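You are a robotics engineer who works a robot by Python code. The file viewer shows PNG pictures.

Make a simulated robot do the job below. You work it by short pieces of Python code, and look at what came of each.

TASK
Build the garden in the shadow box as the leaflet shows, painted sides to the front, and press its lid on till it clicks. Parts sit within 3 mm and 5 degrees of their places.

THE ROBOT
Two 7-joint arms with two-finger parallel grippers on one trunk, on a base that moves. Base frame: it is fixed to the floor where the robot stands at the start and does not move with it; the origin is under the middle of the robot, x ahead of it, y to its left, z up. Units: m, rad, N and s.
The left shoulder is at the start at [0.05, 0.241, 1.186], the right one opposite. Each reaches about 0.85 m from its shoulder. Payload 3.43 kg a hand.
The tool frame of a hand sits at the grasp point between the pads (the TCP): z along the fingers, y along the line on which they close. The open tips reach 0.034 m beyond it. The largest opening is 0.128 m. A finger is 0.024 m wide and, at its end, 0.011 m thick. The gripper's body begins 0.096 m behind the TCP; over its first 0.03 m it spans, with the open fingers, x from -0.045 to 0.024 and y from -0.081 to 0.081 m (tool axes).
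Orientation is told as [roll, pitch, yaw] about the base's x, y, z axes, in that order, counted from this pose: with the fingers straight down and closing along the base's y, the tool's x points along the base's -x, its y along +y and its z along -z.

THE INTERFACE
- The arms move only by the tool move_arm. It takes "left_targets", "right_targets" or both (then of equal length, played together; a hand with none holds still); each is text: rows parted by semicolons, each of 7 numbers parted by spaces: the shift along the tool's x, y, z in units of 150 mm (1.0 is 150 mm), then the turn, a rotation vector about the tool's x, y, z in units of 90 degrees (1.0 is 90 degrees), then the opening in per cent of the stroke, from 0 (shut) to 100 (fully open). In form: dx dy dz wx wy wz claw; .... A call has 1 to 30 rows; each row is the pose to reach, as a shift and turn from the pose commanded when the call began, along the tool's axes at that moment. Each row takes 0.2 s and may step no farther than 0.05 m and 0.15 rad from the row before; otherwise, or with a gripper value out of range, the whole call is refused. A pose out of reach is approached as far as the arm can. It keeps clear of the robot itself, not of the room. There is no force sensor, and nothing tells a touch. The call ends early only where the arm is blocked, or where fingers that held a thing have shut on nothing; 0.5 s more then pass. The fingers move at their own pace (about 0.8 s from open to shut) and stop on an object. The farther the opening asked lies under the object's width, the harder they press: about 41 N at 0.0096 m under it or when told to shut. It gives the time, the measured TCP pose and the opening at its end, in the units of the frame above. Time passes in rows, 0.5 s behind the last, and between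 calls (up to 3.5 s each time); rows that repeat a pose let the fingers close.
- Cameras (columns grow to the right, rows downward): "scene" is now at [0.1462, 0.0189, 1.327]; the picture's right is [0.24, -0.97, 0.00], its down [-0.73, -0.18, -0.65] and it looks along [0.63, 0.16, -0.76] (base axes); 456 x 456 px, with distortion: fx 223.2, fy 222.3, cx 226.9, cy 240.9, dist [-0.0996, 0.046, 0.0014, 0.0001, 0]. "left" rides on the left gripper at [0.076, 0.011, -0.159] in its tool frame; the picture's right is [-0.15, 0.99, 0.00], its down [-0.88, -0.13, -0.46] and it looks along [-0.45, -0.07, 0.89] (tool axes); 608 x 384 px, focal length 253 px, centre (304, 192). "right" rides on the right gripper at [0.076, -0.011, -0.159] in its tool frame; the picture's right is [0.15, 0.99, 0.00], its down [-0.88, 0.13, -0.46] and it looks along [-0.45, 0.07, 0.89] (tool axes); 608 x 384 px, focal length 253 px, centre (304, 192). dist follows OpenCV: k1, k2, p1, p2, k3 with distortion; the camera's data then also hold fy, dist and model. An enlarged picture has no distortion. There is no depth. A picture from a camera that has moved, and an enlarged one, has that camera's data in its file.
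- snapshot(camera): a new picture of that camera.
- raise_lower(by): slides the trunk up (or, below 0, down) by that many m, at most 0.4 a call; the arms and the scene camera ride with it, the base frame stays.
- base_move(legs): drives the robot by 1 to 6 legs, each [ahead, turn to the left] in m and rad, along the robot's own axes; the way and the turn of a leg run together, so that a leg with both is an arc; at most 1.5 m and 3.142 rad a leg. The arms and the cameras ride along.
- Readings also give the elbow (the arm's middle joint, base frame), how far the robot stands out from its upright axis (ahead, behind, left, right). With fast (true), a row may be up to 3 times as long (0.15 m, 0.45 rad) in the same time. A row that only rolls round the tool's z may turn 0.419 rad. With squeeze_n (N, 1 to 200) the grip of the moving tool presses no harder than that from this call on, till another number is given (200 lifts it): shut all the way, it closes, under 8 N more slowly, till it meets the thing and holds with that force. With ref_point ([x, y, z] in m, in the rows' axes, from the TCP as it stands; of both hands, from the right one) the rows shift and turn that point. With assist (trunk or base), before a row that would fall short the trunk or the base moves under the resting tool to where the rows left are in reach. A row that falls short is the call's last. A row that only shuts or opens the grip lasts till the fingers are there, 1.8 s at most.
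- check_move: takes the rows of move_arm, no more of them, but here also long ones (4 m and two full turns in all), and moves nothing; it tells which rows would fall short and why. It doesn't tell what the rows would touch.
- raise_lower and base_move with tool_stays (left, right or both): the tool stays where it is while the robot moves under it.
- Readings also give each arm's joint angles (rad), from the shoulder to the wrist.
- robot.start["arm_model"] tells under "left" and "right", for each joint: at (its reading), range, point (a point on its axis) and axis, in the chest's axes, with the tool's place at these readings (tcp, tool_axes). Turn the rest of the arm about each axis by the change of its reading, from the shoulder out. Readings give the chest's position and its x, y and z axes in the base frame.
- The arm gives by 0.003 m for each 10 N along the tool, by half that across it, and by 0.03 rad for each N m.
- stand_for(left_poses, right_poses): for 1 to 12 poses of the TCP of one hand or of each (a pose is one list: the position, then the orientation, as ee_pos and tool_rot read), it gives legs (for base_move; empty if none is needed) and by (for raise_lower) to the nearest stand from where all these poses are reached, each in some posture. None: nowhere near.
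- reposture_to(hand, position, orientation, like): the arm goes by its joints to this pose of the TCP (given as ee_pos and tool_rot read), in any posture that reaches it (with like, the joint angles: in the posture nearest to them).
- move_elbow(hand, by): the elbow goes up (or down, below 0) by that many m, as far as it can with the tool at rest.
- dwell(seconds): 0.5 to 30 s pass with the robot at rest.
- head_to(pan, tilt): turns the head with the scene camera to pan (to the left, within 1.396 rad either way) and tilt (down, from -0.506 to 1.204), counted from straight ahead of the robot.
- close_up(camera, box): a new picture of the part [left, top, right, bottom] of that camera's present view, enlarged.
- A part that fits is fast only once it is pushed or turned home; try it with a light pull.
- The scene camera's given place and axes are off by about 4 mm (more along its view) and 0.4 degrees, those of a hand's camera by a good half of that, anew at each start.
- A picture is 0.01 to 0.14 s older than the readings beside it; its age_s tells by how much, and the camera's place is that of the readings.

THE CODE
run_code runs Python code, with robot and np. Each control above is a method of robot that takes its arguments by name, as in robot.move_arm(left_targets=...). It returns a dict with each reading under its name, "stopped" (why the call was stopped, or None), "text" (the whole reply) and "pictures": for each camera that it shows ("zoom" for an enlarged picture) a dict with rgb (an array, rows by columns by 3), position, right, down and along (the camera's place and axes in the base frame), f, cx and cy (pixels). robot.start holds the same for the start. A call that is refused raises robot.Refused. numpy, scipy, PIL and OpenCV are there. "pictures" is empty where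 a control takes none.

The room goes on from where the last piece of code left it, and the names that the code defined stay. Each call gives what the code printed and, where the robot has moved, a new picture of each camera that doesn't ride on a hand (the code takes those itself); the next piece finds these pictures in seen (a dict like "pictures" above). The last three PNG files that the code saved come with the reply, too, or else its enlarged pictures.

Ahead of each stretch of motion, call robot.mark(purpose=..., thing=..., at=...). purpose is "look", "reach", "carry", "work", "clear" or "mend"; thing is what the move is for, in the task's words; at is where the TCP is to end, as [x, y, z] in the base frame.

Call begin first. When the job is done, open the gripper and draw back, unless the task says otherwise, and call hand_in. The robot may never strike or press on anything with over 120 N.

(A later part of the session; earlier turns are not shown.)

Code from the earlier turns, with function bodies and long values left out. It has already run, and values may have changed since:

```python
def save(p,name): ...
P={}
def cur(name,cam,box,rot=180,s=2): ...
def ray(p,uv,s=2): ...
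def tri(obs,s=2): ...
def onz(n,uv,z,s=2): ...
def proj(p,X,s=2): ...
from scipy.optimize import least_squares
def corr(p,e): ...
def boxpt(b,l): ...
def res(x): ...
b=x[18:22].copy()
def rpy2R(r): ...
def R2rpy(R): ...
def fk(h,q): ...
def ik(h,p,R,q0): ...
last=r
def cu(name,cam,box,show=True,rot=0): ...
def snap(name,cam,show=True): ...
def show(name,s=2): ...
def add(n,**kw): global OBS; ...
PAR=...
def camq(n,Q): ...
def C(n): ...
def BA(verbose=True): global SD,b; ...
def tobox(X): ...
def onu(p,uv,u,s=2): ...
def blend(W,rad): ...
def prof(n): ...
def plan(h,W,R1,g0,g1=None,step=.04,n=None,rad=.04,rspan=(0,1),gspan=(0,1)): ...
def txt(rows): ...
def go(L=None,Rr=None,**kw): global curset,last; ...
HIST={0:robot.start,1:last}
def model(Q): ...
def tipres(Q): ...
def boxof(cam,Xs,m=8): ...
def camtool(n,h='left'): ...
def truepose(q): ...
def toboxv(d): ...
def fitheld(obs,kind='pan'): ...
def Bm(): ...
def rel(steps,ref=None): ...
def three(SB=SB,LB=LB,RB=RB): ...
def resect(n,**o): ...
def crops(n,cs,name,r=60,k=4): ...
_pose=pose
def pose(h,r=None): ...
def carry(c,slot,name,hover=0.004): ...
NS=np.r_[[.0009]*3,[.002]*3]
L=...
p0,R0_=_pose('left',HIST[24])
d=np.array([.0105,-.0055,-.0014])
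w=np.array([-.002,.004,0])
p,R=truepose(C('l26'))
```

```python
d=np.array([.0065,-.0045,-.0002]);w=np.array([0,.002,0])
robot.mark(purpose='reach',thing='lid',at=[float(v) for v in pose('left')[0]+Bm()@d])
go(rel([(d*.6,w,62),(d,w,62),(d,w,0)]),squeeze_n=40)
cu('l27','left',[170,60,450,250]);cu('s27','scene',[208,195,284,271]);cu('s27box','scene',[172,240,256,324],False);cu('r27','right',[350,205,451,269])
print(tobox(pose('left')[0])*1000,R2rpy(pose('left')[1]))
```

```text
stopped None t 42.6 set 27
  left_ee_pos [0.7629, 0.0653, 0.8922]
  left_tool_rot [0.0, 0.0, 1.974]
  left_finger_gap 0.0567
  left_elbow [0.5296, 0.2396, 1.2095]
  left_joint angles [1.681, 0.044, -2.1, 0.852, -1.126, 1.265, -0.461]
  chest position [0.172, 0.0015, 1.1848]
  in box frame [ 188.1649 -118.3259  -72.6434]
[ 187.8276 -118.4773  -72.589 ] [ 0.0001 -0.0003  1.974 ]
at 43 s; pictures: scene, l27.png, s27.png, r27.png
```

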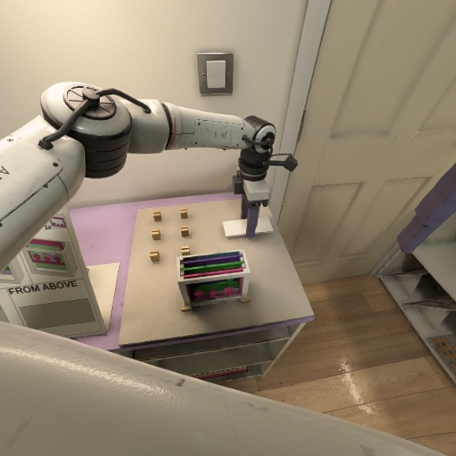

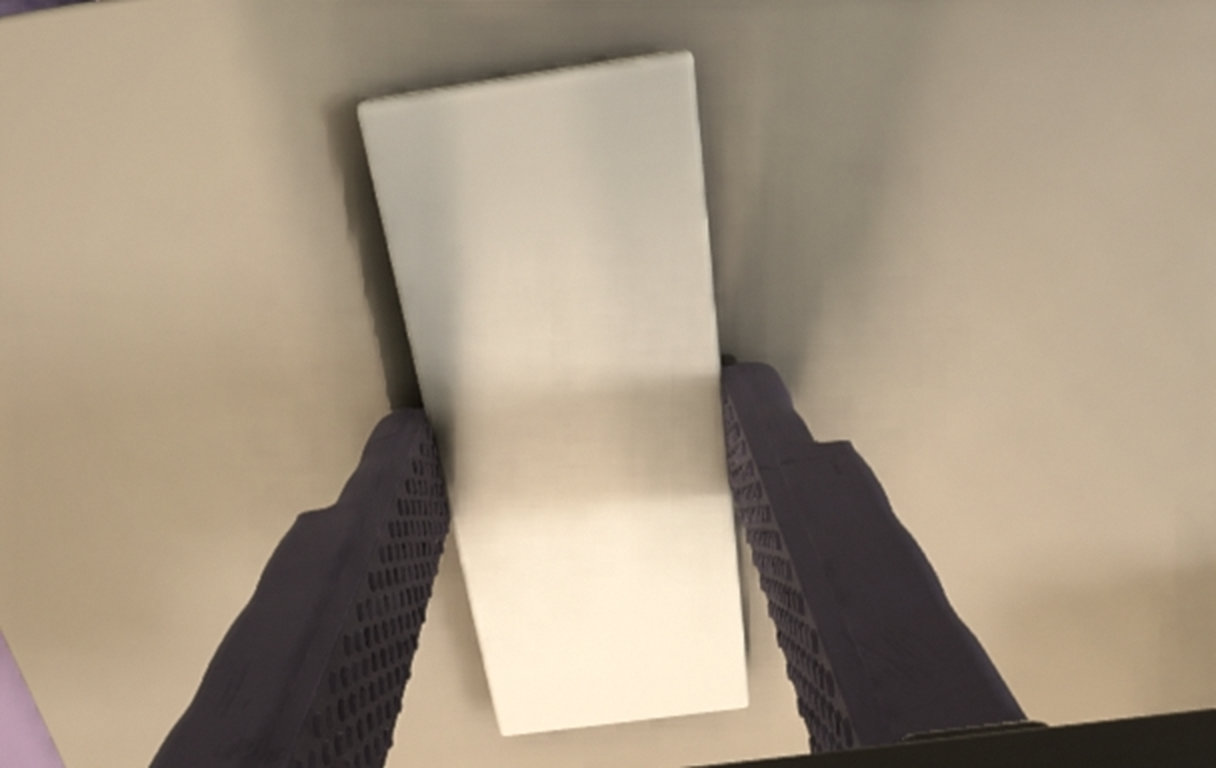

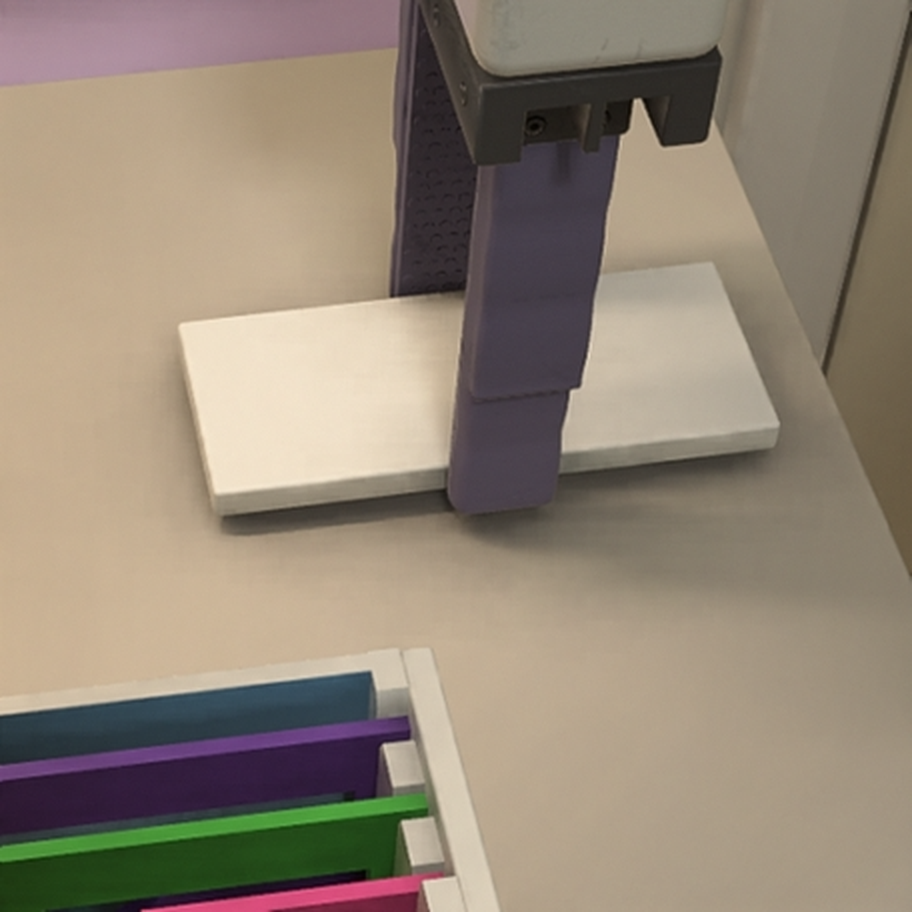

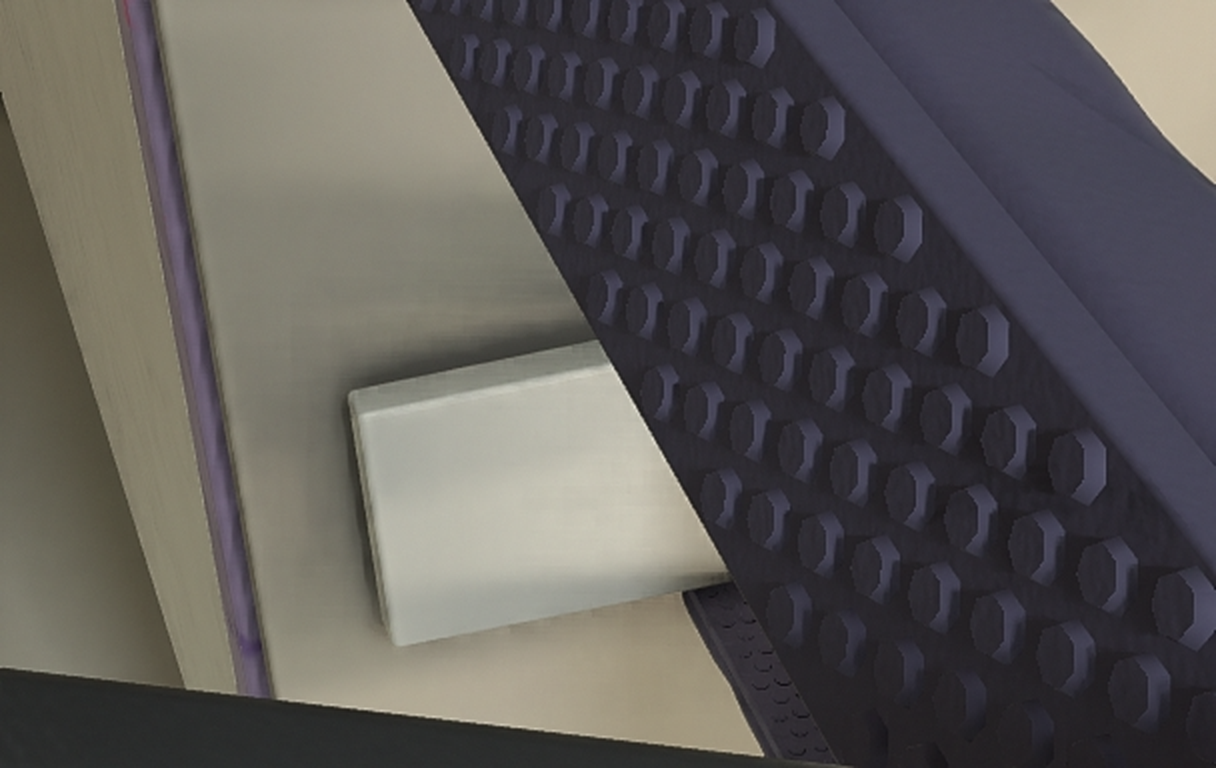

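```python
h2=fitheld({'l27':dict(BR=(357,103),FR=(693,51),BL=(501,737),FL=(749,707))},'lid')
p,R=truepose(C('l27'));loc=R.T@(boxpt(b,h2[:3])-p);print(loc,R2rpy(R))
p=pose('left')[0]
Rt=rpy2R([0.0,0.0,b[3]+np.pi/2])
tgt=boxpt(b,(0,0,0.0136+0.006))-Rt@loc
L=plan('left',[np.r_[p[:2],1.04],np.r_[tgt[:2],1.045],tgt],Rt,0,step=.028,rad=[.06,.025],rspan=(.2,.8))
ck=robot.check_move(left_targets=txt(L))['text'];print(len(L),ck)
if 'every row is in reach' in ck:
    robot.mark(purpose='carry',thing='lid',at=[float(v) for v in tgt])
    go(L);print(tobox(tgt)*1000)
    SB2=[168,228,258,318];LB2=[170,60,450,250]
    three(SB2,LB2)
```

```text
ref (mm) [ 187.19 -119.35  -99.68] rot u,v,z [-0.0062 -0.0117  0.0024] top [ 187.19 -119.35  -99.68] res [ 0.2  0.5  0.1 -0.5 -0.3 -0.1  0.   0. ]
[0.0007 0.0003 0.0271] [ 0.0002 -0.0006  1.9739]
15 every row is in reach
stopped None t 46.1 set 28
  left_ee_pos [0.5419, 0.1012, 1.0104]
  left_tool_rot [0.002, 0.003, 1.965]
  left_finger_gap 0.0567
  left_elbow [0.4551, 0.3729, 1.3403]
  left_joint angles [2.194, 0.496, -2.056, 2.033, -1.127, 1.213, 0.143]
  chest position [0.1717, -0.0003, 1.1855]
  in box frame [-1.6167  0.4712 45.5566]
[ 0.3014  0.7367 46.7444]
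by camera [-0.1367  0.5776 44.8395] [0.0026 0.0007 1.9658]
at 46 s; pictures: scene, s28.png, l28.png, r28.png
```

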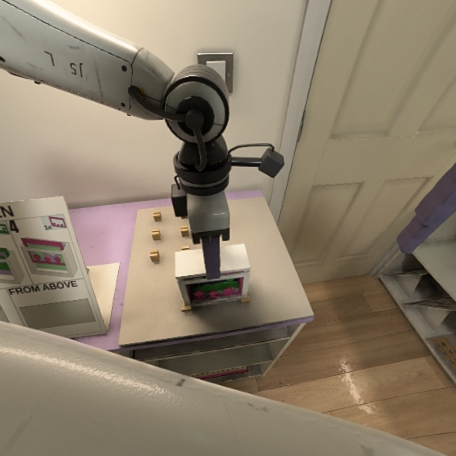

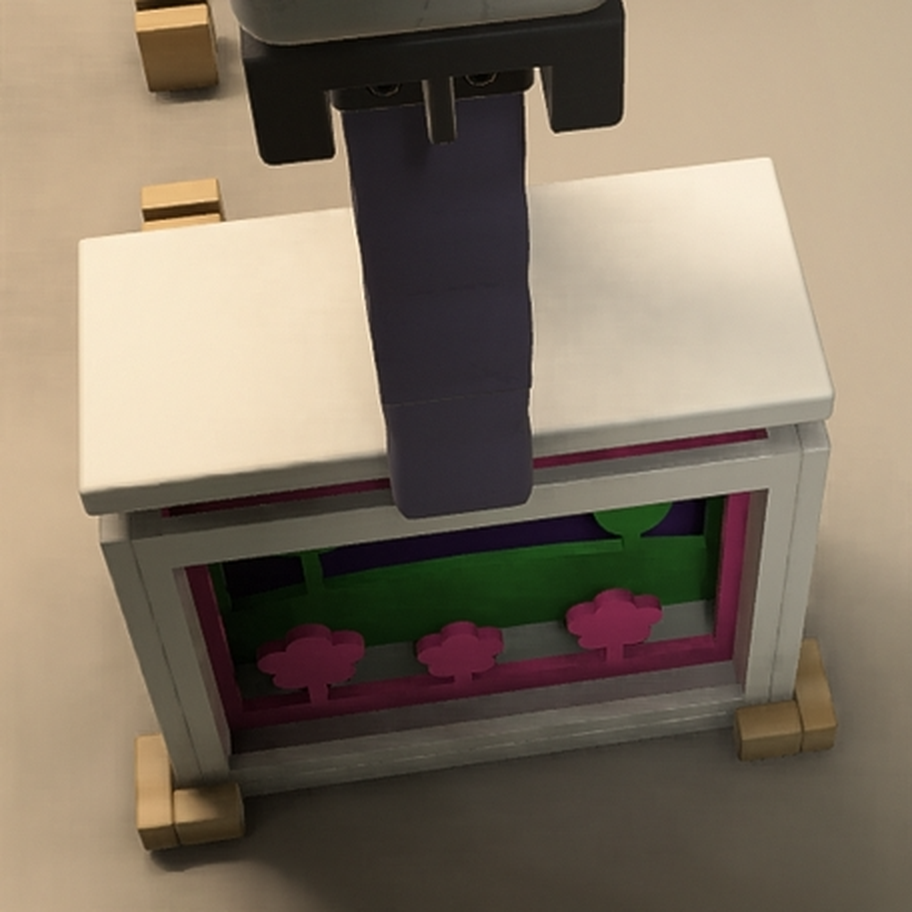

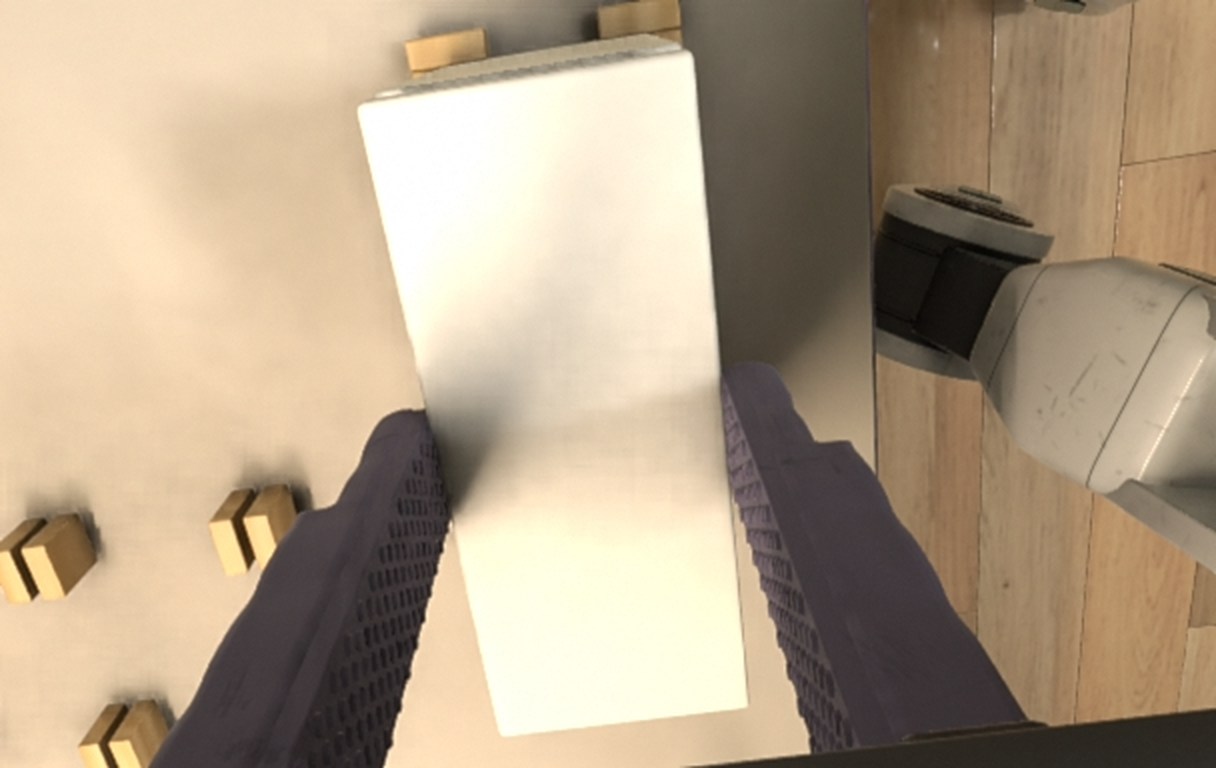

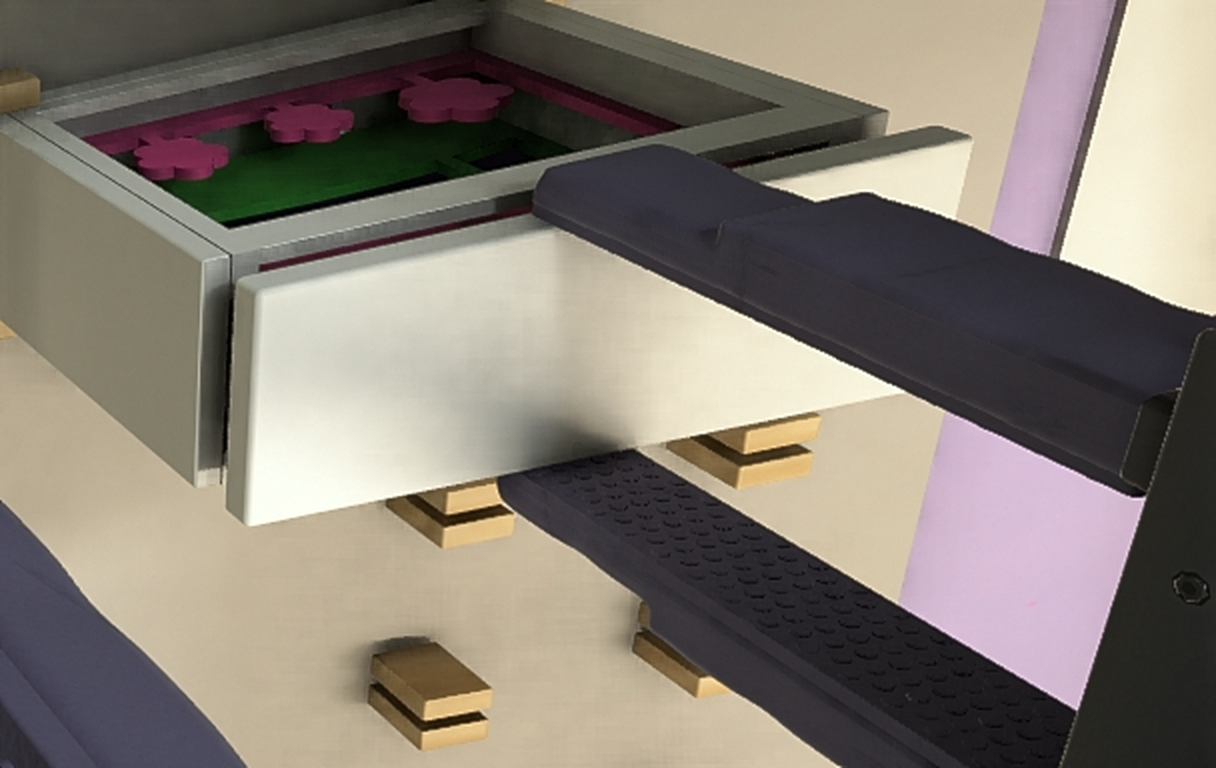

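```python
resect('s28',FL=(100,546),FR=(831,447),winTL=(173,570),winTR=(770,489),winBL=(232,770),winBR=(744,696))
resect('r28',FL=(888,110),FR=(202,260),BR=(195,488),winBL=(490,8),winBR=(37,111),winTR=(223,229))
M=model(PAR);print({k:proj(C('l28'),M[k]).round(1) for k in ['FR','BR']})
o={'s28':dict(BL=(78,240),BR=(771,156),FL=(79,495),FR=(835,395)),'r28':dict(FL=(973,138),FR=(252,292),BR=(244,528))}
h=fitheld(o,'lid')
cu('l28z','left',[238,50,339,114]);print({k:proj(C('l28z'),M[k]).round(1) for k in ['FR','BR']})
crops('s28',[(100,546),(831,447),(79,495),(835,395)],'c.png',r=25,k=6)
crops('r28',[(202,260),(252,292),(244,528),(973,138)],'c2.png',r=25,k=6)
```

```text
s28 [ 0.  -1.1 -0.3 -3.1 -1.4  0.8] 1.8
r28 [ 0.7  0.1 -0.8 -0.7 -0.1 -1.1] 2.3
{'FR': array([679.2,  48.1]), 'BR': array([372.3,  98.5])}
ref (mm) [ 0.19  0.77 17.77] rot u,v,z [ 0.0018 -0.0095  0.0011] top [ 0.19  0.77 17.77] res [-0.1 -1.4 -1.  -0.6  1.6 -0.8 -0.5 -0.4 -0.5 -2.   1.2 -0.  -0.9 -1.7]
{'FR': array([1077.3,  262.8]), 'BR': array([166.1, 412.2])}
at 46 s; pictures: l28z.png, c.png, c2.png
```

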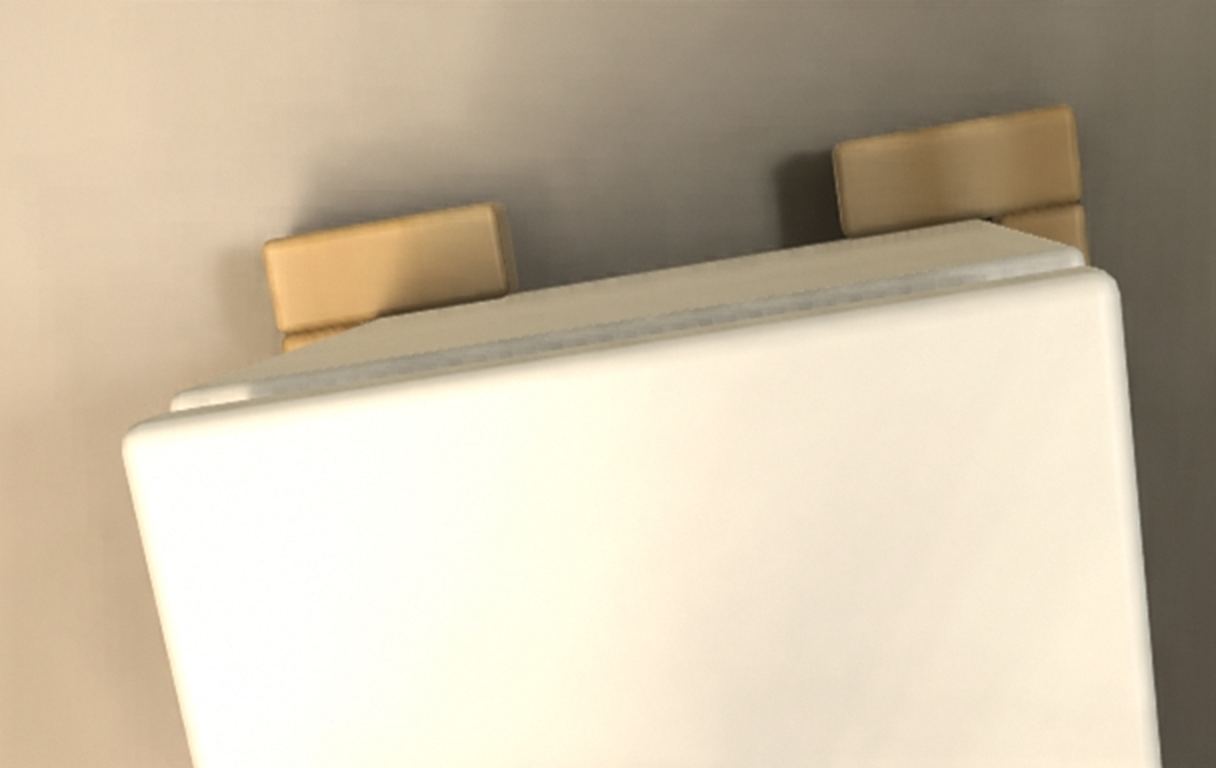

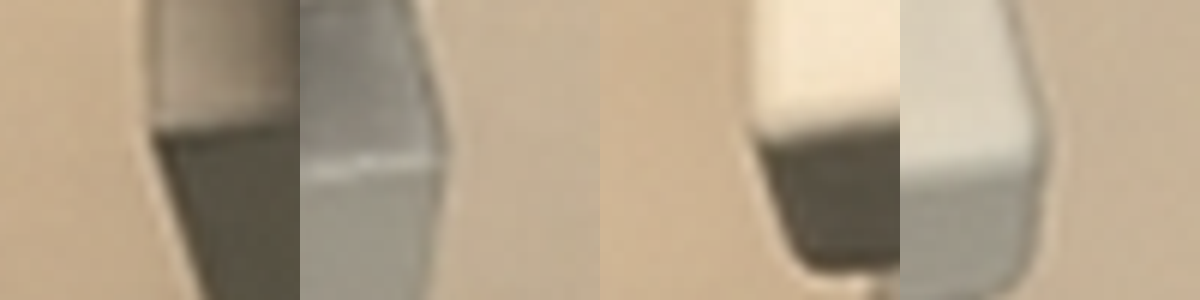

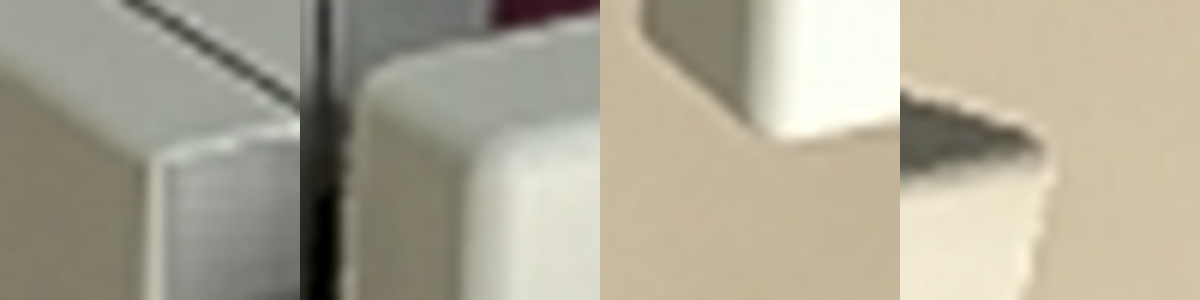

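```python
resect('s28',FL=(100,542.5),FR=(830.5,447),winTL=(173,570),winTR=(770,489),winBL=(232,770),winBR=(744,696))
resect('r28',FL=(888,110),FR=(202,261),BR=(195,488),winBL=(490,8),winBR=(37,111),winTR=(223,229))
resect('l28z',FR=(1082,246),BR=(167,396))
o={'s28':dict(BL=(78,240),BR=(771,156),FL=(79,494),FR=(834.5,397)),'r28':dict(FL=(973,138),FR=(254,291),BR=(245,527)),'l28z':dict(FR=(1119,274),BR=(119,433)),'l28':dict(BL=(501,738),FL=(748,707))}
h=fitheld(o,'lid')
h3=fitheld({k:o[k] for k in ['l28z','l28']},'lid')
h3=fitheld({k:o[k] for k in ['s28','r28']},'lid')
```

```text
s28 [ 0.2 -0.6 -0.4 -2.  -2.  -0.5] 2.0
r28 [ 0.7 -0.1 -0.8 -0.9 -0.1 -0.8] 2.3
l28z [-0.2  0.5  0.7 -0.8 -0.  -0.3] 0.1
ref (mm) [-0.13  0.92 17.82] rot u,v,z [-0.0066 -0.0105 -0.005 ] top [-0.13  0.92 17.82] res [ 1.1 -1.4  0.4  0.   0.4  0.1 -0.6 -0.9 -1.5 -2.6  2.7 -1.2 -0.1 -1.8
 -1.2  0.2  0.2 -0.8 -0.4  0.9  1.2  1.8]
ref (mm) [-0.17  0.93 17.65] rot u,v,z [-0.0122 -0.0186 -0.0053] top [-0.17  0.93 17.65] res [-0.   0.4 -0.1 -0.3 -0.2  0.1  0.8 -0.3]
ref (mm) [ 0.02  0.91 17.74] rot u,v,z [-0.0012 -0.0107 -0.0016] top [ 0.02  0.91 17.74] res [ 0.3 -1.9 -0.5  0.   0.7 -0.4 -0.7 -1.4 -0.5 -2.4  0.8 -0.2 -0.9 -1.4]
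at 46 s; pictures: none, as the robot has not moved
```

```python
robot.mark(purpose='carry',thing='lid',at=[float(v) for v in boxpt(b,(0,0,0.042))])
go(rel([([.0001,-.0009,-.003],[.003,.004,.004],0)],h[:3]))
three(SB2,LB2);cu('l29z','left',[238,50,339,114]);show('s29');show('r29')
```

```text
stopped None t 46.5 set 29
  left_ee_pos [0.5444, 0.1012, 1.0063]
  left_tool_rot [0.0, 0.002, 1.973]
  left_finger_gap 0.0567
  left_elbow [0.4569, 0.3711, 1.3418]
  left_joint angles [2.189, 0.49, -2.059, 2.028, -1.133, 1.208, 0.152]
  chest position [0.1719, -0.0003, 1.1855]
  in box frame [ 0.6877 -0.4984 41.4566]
by camera [ 0.8973 -0.0481 42.1415] [0.0032 0.0006 1.9741]
at 47 s; pictures: scene, l29z.png, s29.png, r29.png
```

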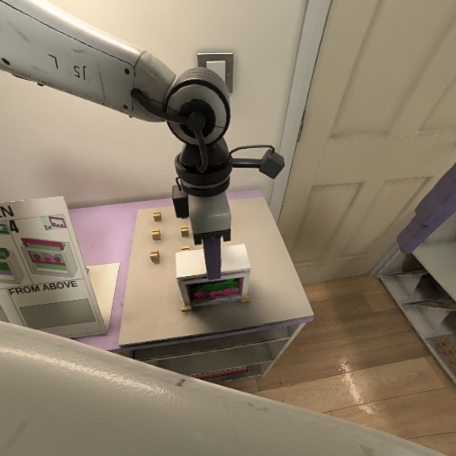

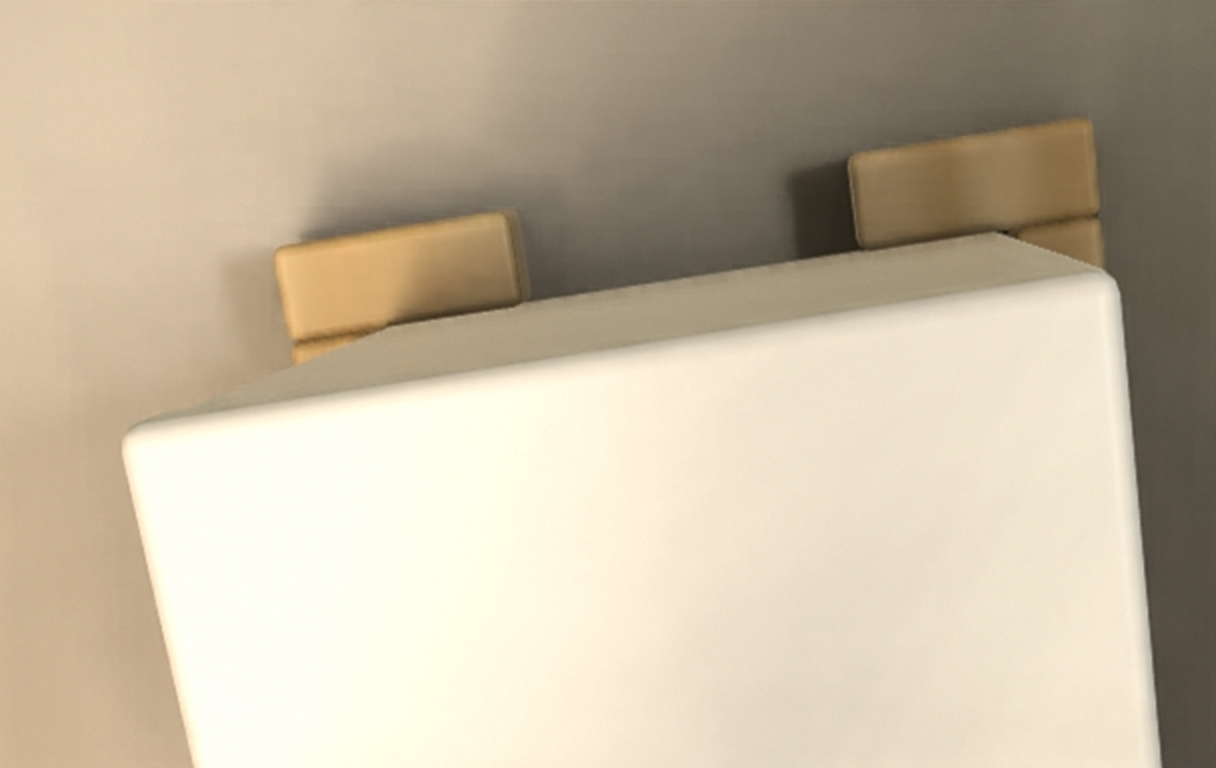

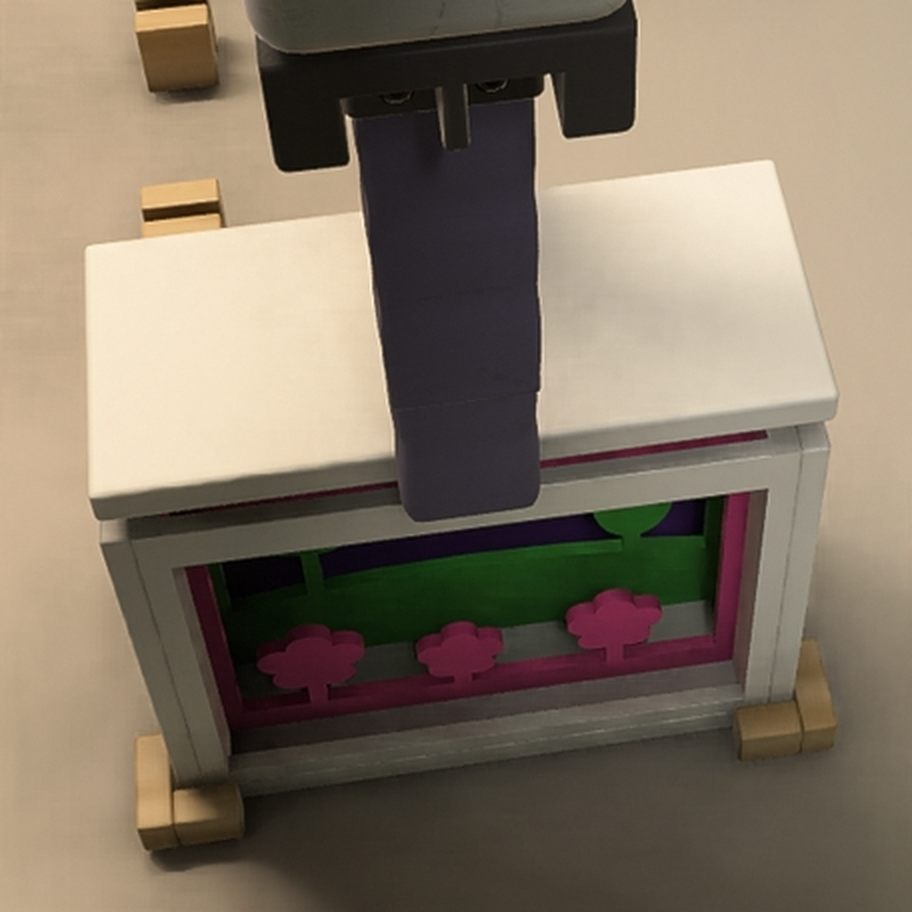

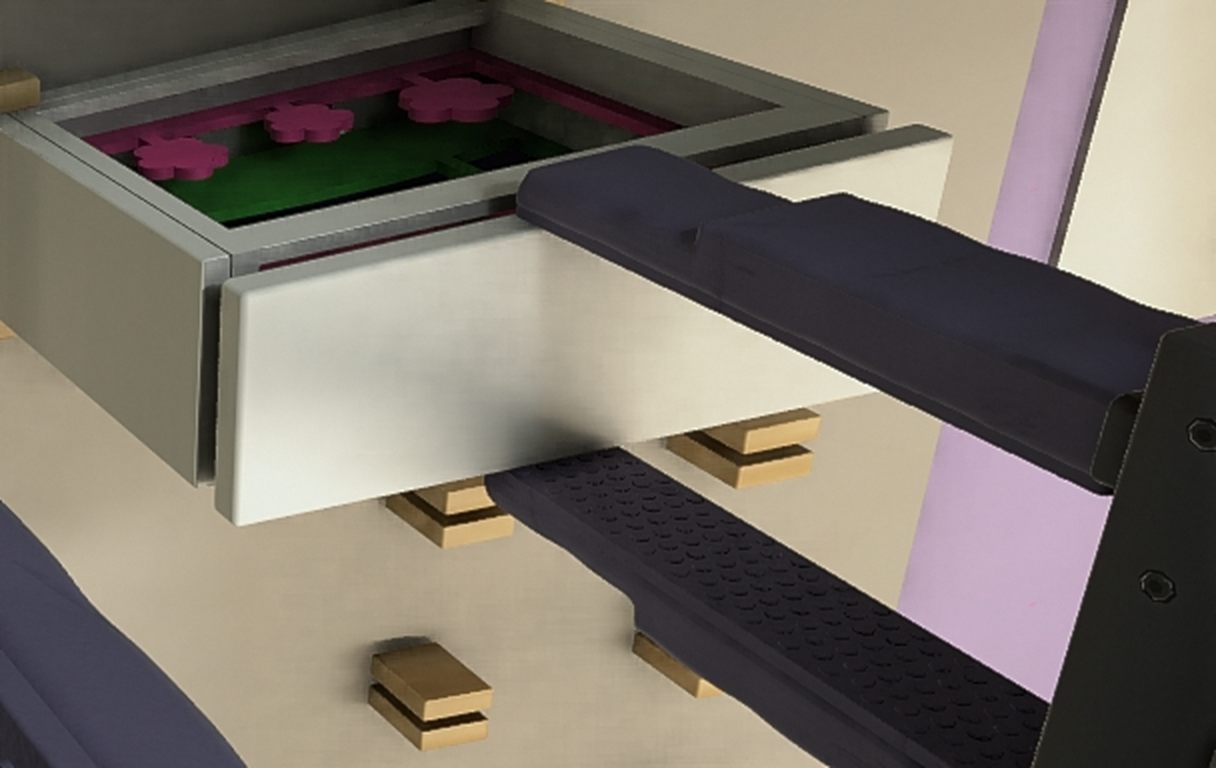

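```python
resect('s29',FL=(100,542.5),FR=(830.5,447),winTL=(173,570),winTR=(770,489),winBL=(232,770),winBR=(744,696))
resect('r29',FL=(888,110),FR=(202,261),BR=(195,488),winBL=(490,8),winBR=(37,111),winTR=(223,229))
o={'s29':dict(BL=(85,246),BR=(773,159),FL=(88,499),FR=(838,398)),'r29':dict(FL=(953,135),FR=(242,291),BR=(235,527))}
h=fitheld(o,'lid')
# hand camera: the box's lower right edge, tracked from the last picture
zb=b[2]-.1137
A=[onz(C('l28z'),uv,zb) for uv in [(980,219),(377,317)]]+[onz(C('l28z'),uv,zb+.012) for uv in [(1073,105),(264,243)]]
uv=np.array([(997,232),(389,325),(1092,120),(275,249)])
f=lambda e:np.r_[((proj(corr(P['l29z'],PAR['Eleft']+e),np.array(A))-uv)/1.).ravel(),e/NS]
e=least_squares(f,np.zeros(6),x_scale=1e-3).x;PAR['Nleft29']=e
h3=fitheld({'l29z':dict(FR=(1119,274),BR=(119,433)),'l29':dict(BL=(501,738),FL=(748,707))},'lid')
```

```text
s29 [ 0.2 -0.5 -0.5 -2.  -2.  -0.6] 2.0
r29 [ 0.7 -0.1 -0.9 -0.8 -0.1 -0.7] 2.3
ref (mm) [ 0.66 -0.05 15.29] rot u,v,z [-0.005  -0.0136  0.003 ] top [ 0.66 -0.05 15.29] res [-0.  -1.5 -0.  -0.3  0.7  0.6 -0.6 -0.4 -0.2 -0.9  0.7  0.8 -0.6 -1.8]
ref (mm) [ 0.53 -0.09 15.01] rot u,v,z [-0.0122 -0.0182  0.004 ] top [ 0.53 -0.09 15.01] res [-0.   0.4 -0.1 -0.3 -0.2  0.1  0.8 -0.3]
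at 47 s; pictures: none, as the robot has not moved
```

```python
robot.mark(purpose='work',thing='lid',at=[float(v) for v in boxpt(b,(0,0,0.035))])
w=[.002,.002,-.001]
go(rel([([-.0005,0,-z],w,0) for z in (.002,.005,.008,.011,.0135)],h[:3]))
three(SB2,LB2)
```

```text
stopped None t 48.0 set 30
  left_ee_pos [0.5445, 0.1006, 1.0014]
  left_tool_rot [0.004, -0.005, 1.974]
  left_finger_gap 0.0567
  left_elbow [0.4596, 0.3708, 1.337]
  left_joint angles [2.173, 0.483, -2.066, 2.026, -1.145, 1.201, 0.159]
  chest position [0.1715, 0.0002, 1.1862]
  in box frame [ 0.5472 -1.0902 36.5566]
by camera [-0.2177  0.8938 36.324 ] [ 0.0053 -0.0047  1.9748]
at 48 s; pictures: scene, s30.png, l30.png, r30.png
```

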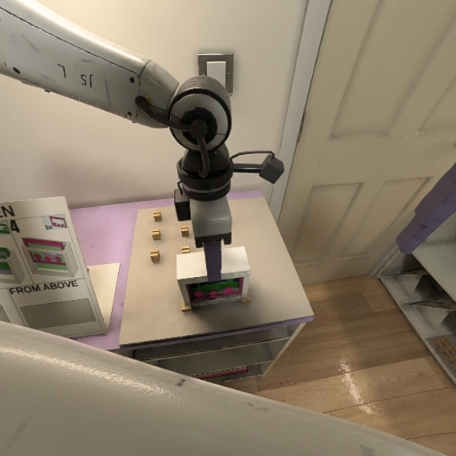

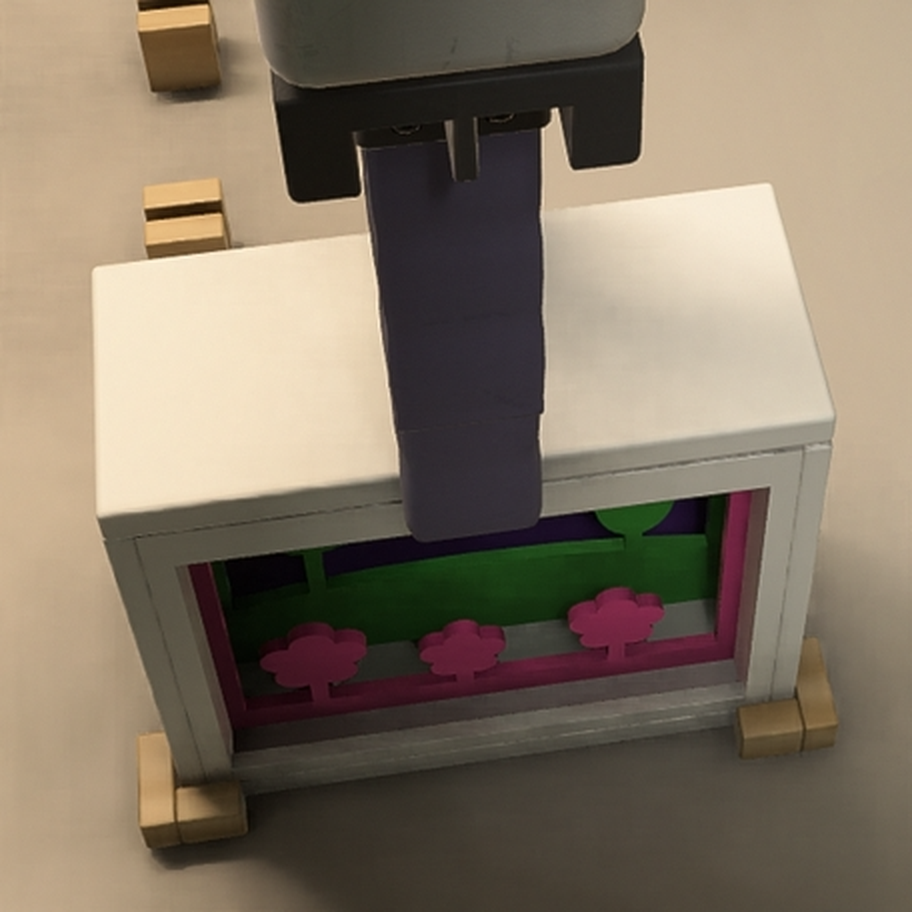

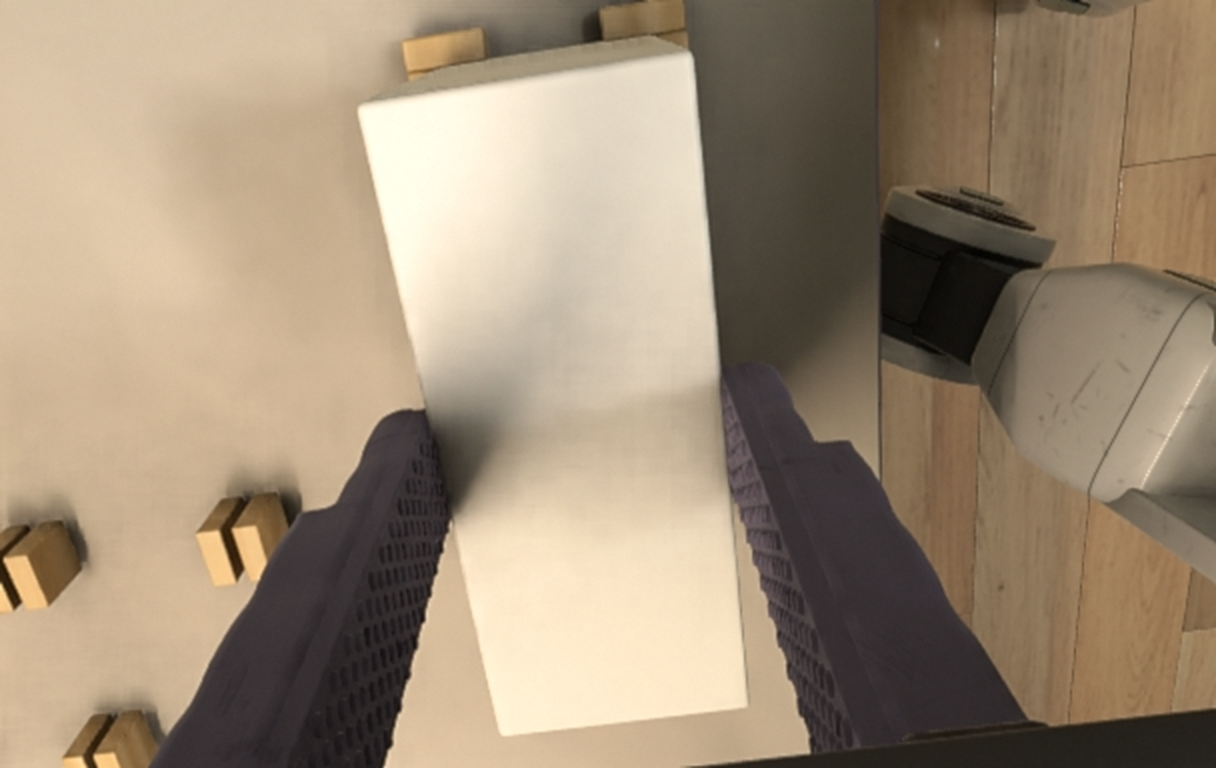

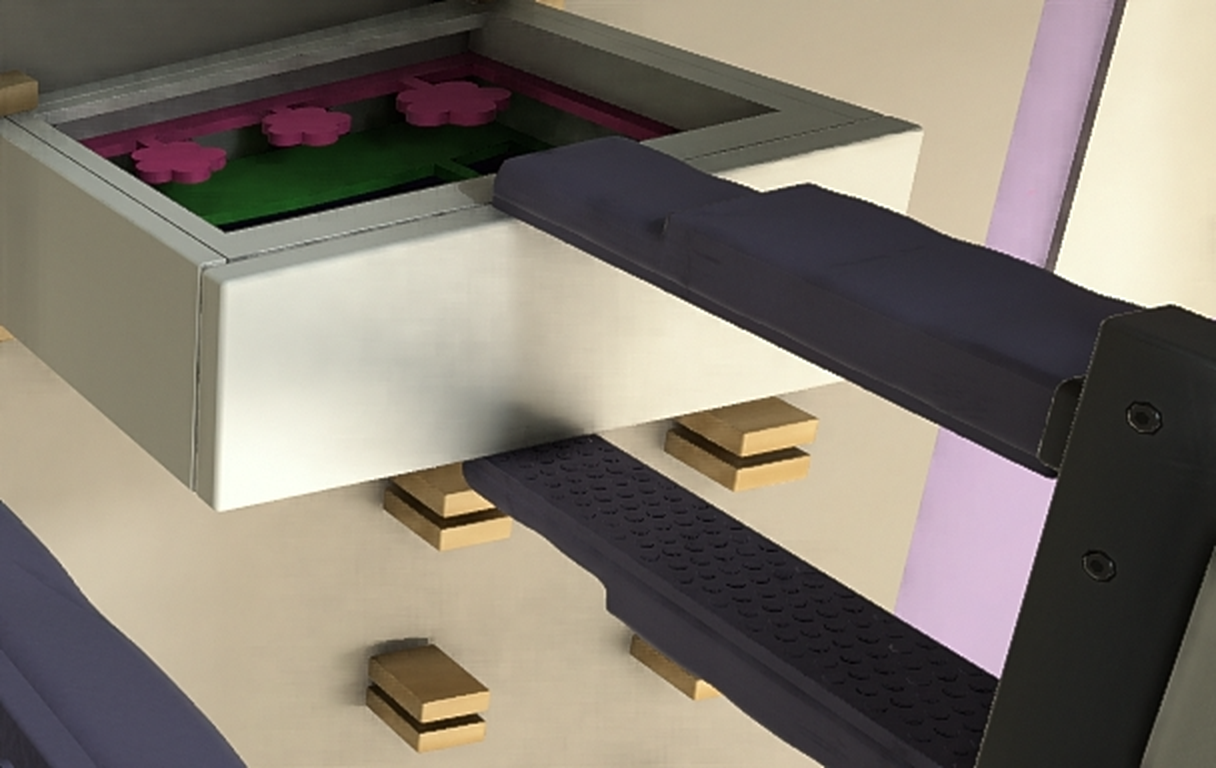

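```python
resect('s30',FL=(103,540),FR=(833,445),winTL=(176,568),winTR=(772,487),winBL=(235,768),winBR=(746,694))
resect('r30',FL=(885,114),FR=(200,264),BR=(192,490),winBL=(488,11),winBR=(35,114),winTR=(221,232))
h=fitheld({'s30':dict(BL=(91,268),BR=(772,183),FL=(96,519),FR=(836,418)),'r30':dict(FL=(923,128),FR=(221,278),BR=(216,513))},'lid')
cu('r30z','right',[445,143,546,207]);cu('s30z','scene',[175,235,251,311]);
```

```text
s30 [ 0.3 -0.6 -0.1 -2.5 -2.4 -0.2] 2.4
r30 [ 0.1  1.1 -0.2 -2.5 -0.6 -1.2] 1.8
ref (mm) [0.14 0.28 8.54] rot u,v,z [ 0.0008 -0.0096  0.0048] top [0.14 0.28 8.54] res [ 0.9 -2.1 -0.7 -1.1  0.5 -0.3 -0.6  0.5 -0.5 -2.7  1.2  2.4 -0.8 -3.1]
at 48 s; pictures: r30z.png, s30z.png
```

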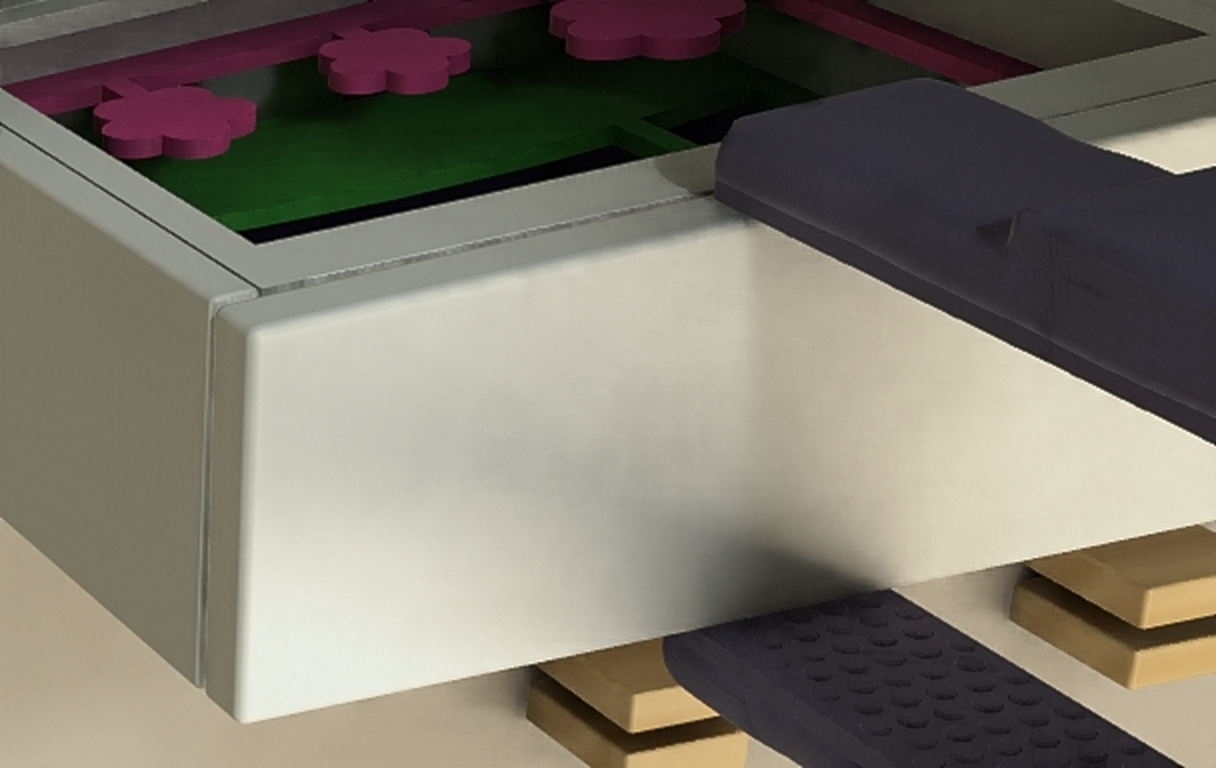

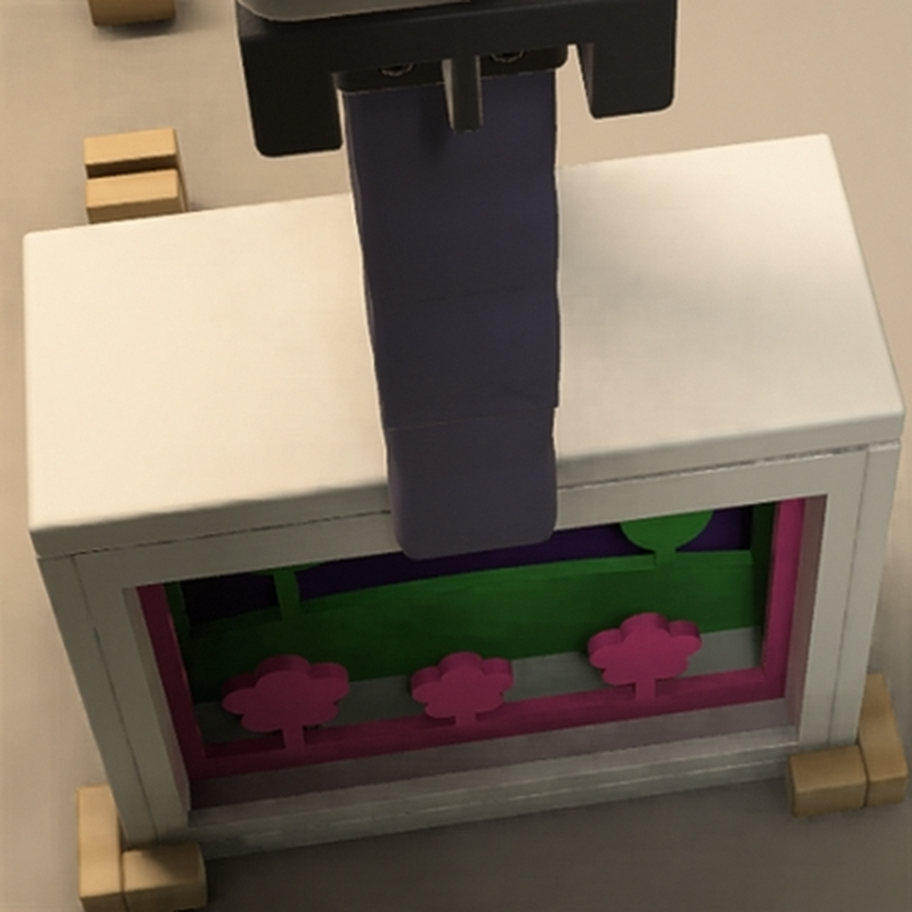

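```python
w=[0,0,-.004]
go(rel([([0,0,z],w,0) for z in (-.003,-.006,-.006,-.001,.004)],h[:3]))
three(SB2,LB2)
```

```text
stopped None t 49.2 set 31
  left_ee_pos [0.5446, 0.1006, 1.0014]
  left_tool_rot [0.004, -0.005, 1.974]
  left_finger_gap 0.0567
  left_elbow [0.4596, 0.3695, 1.3421]
  left_joint angles [2.187, 0.48, -2.079, 2.028, -1.134, 1.192, 0.154]
  chest position [0.1706, -0.0003, 1.1855]
  in box frame [ 0.6393 -1.129  36.5566]
by camera [-0.232   0.8811 36.317 ] [ 0.0057 -0.0047  1.9741]
at 49 s; pictures: scene, s31.png, l31.png, r31.png
```

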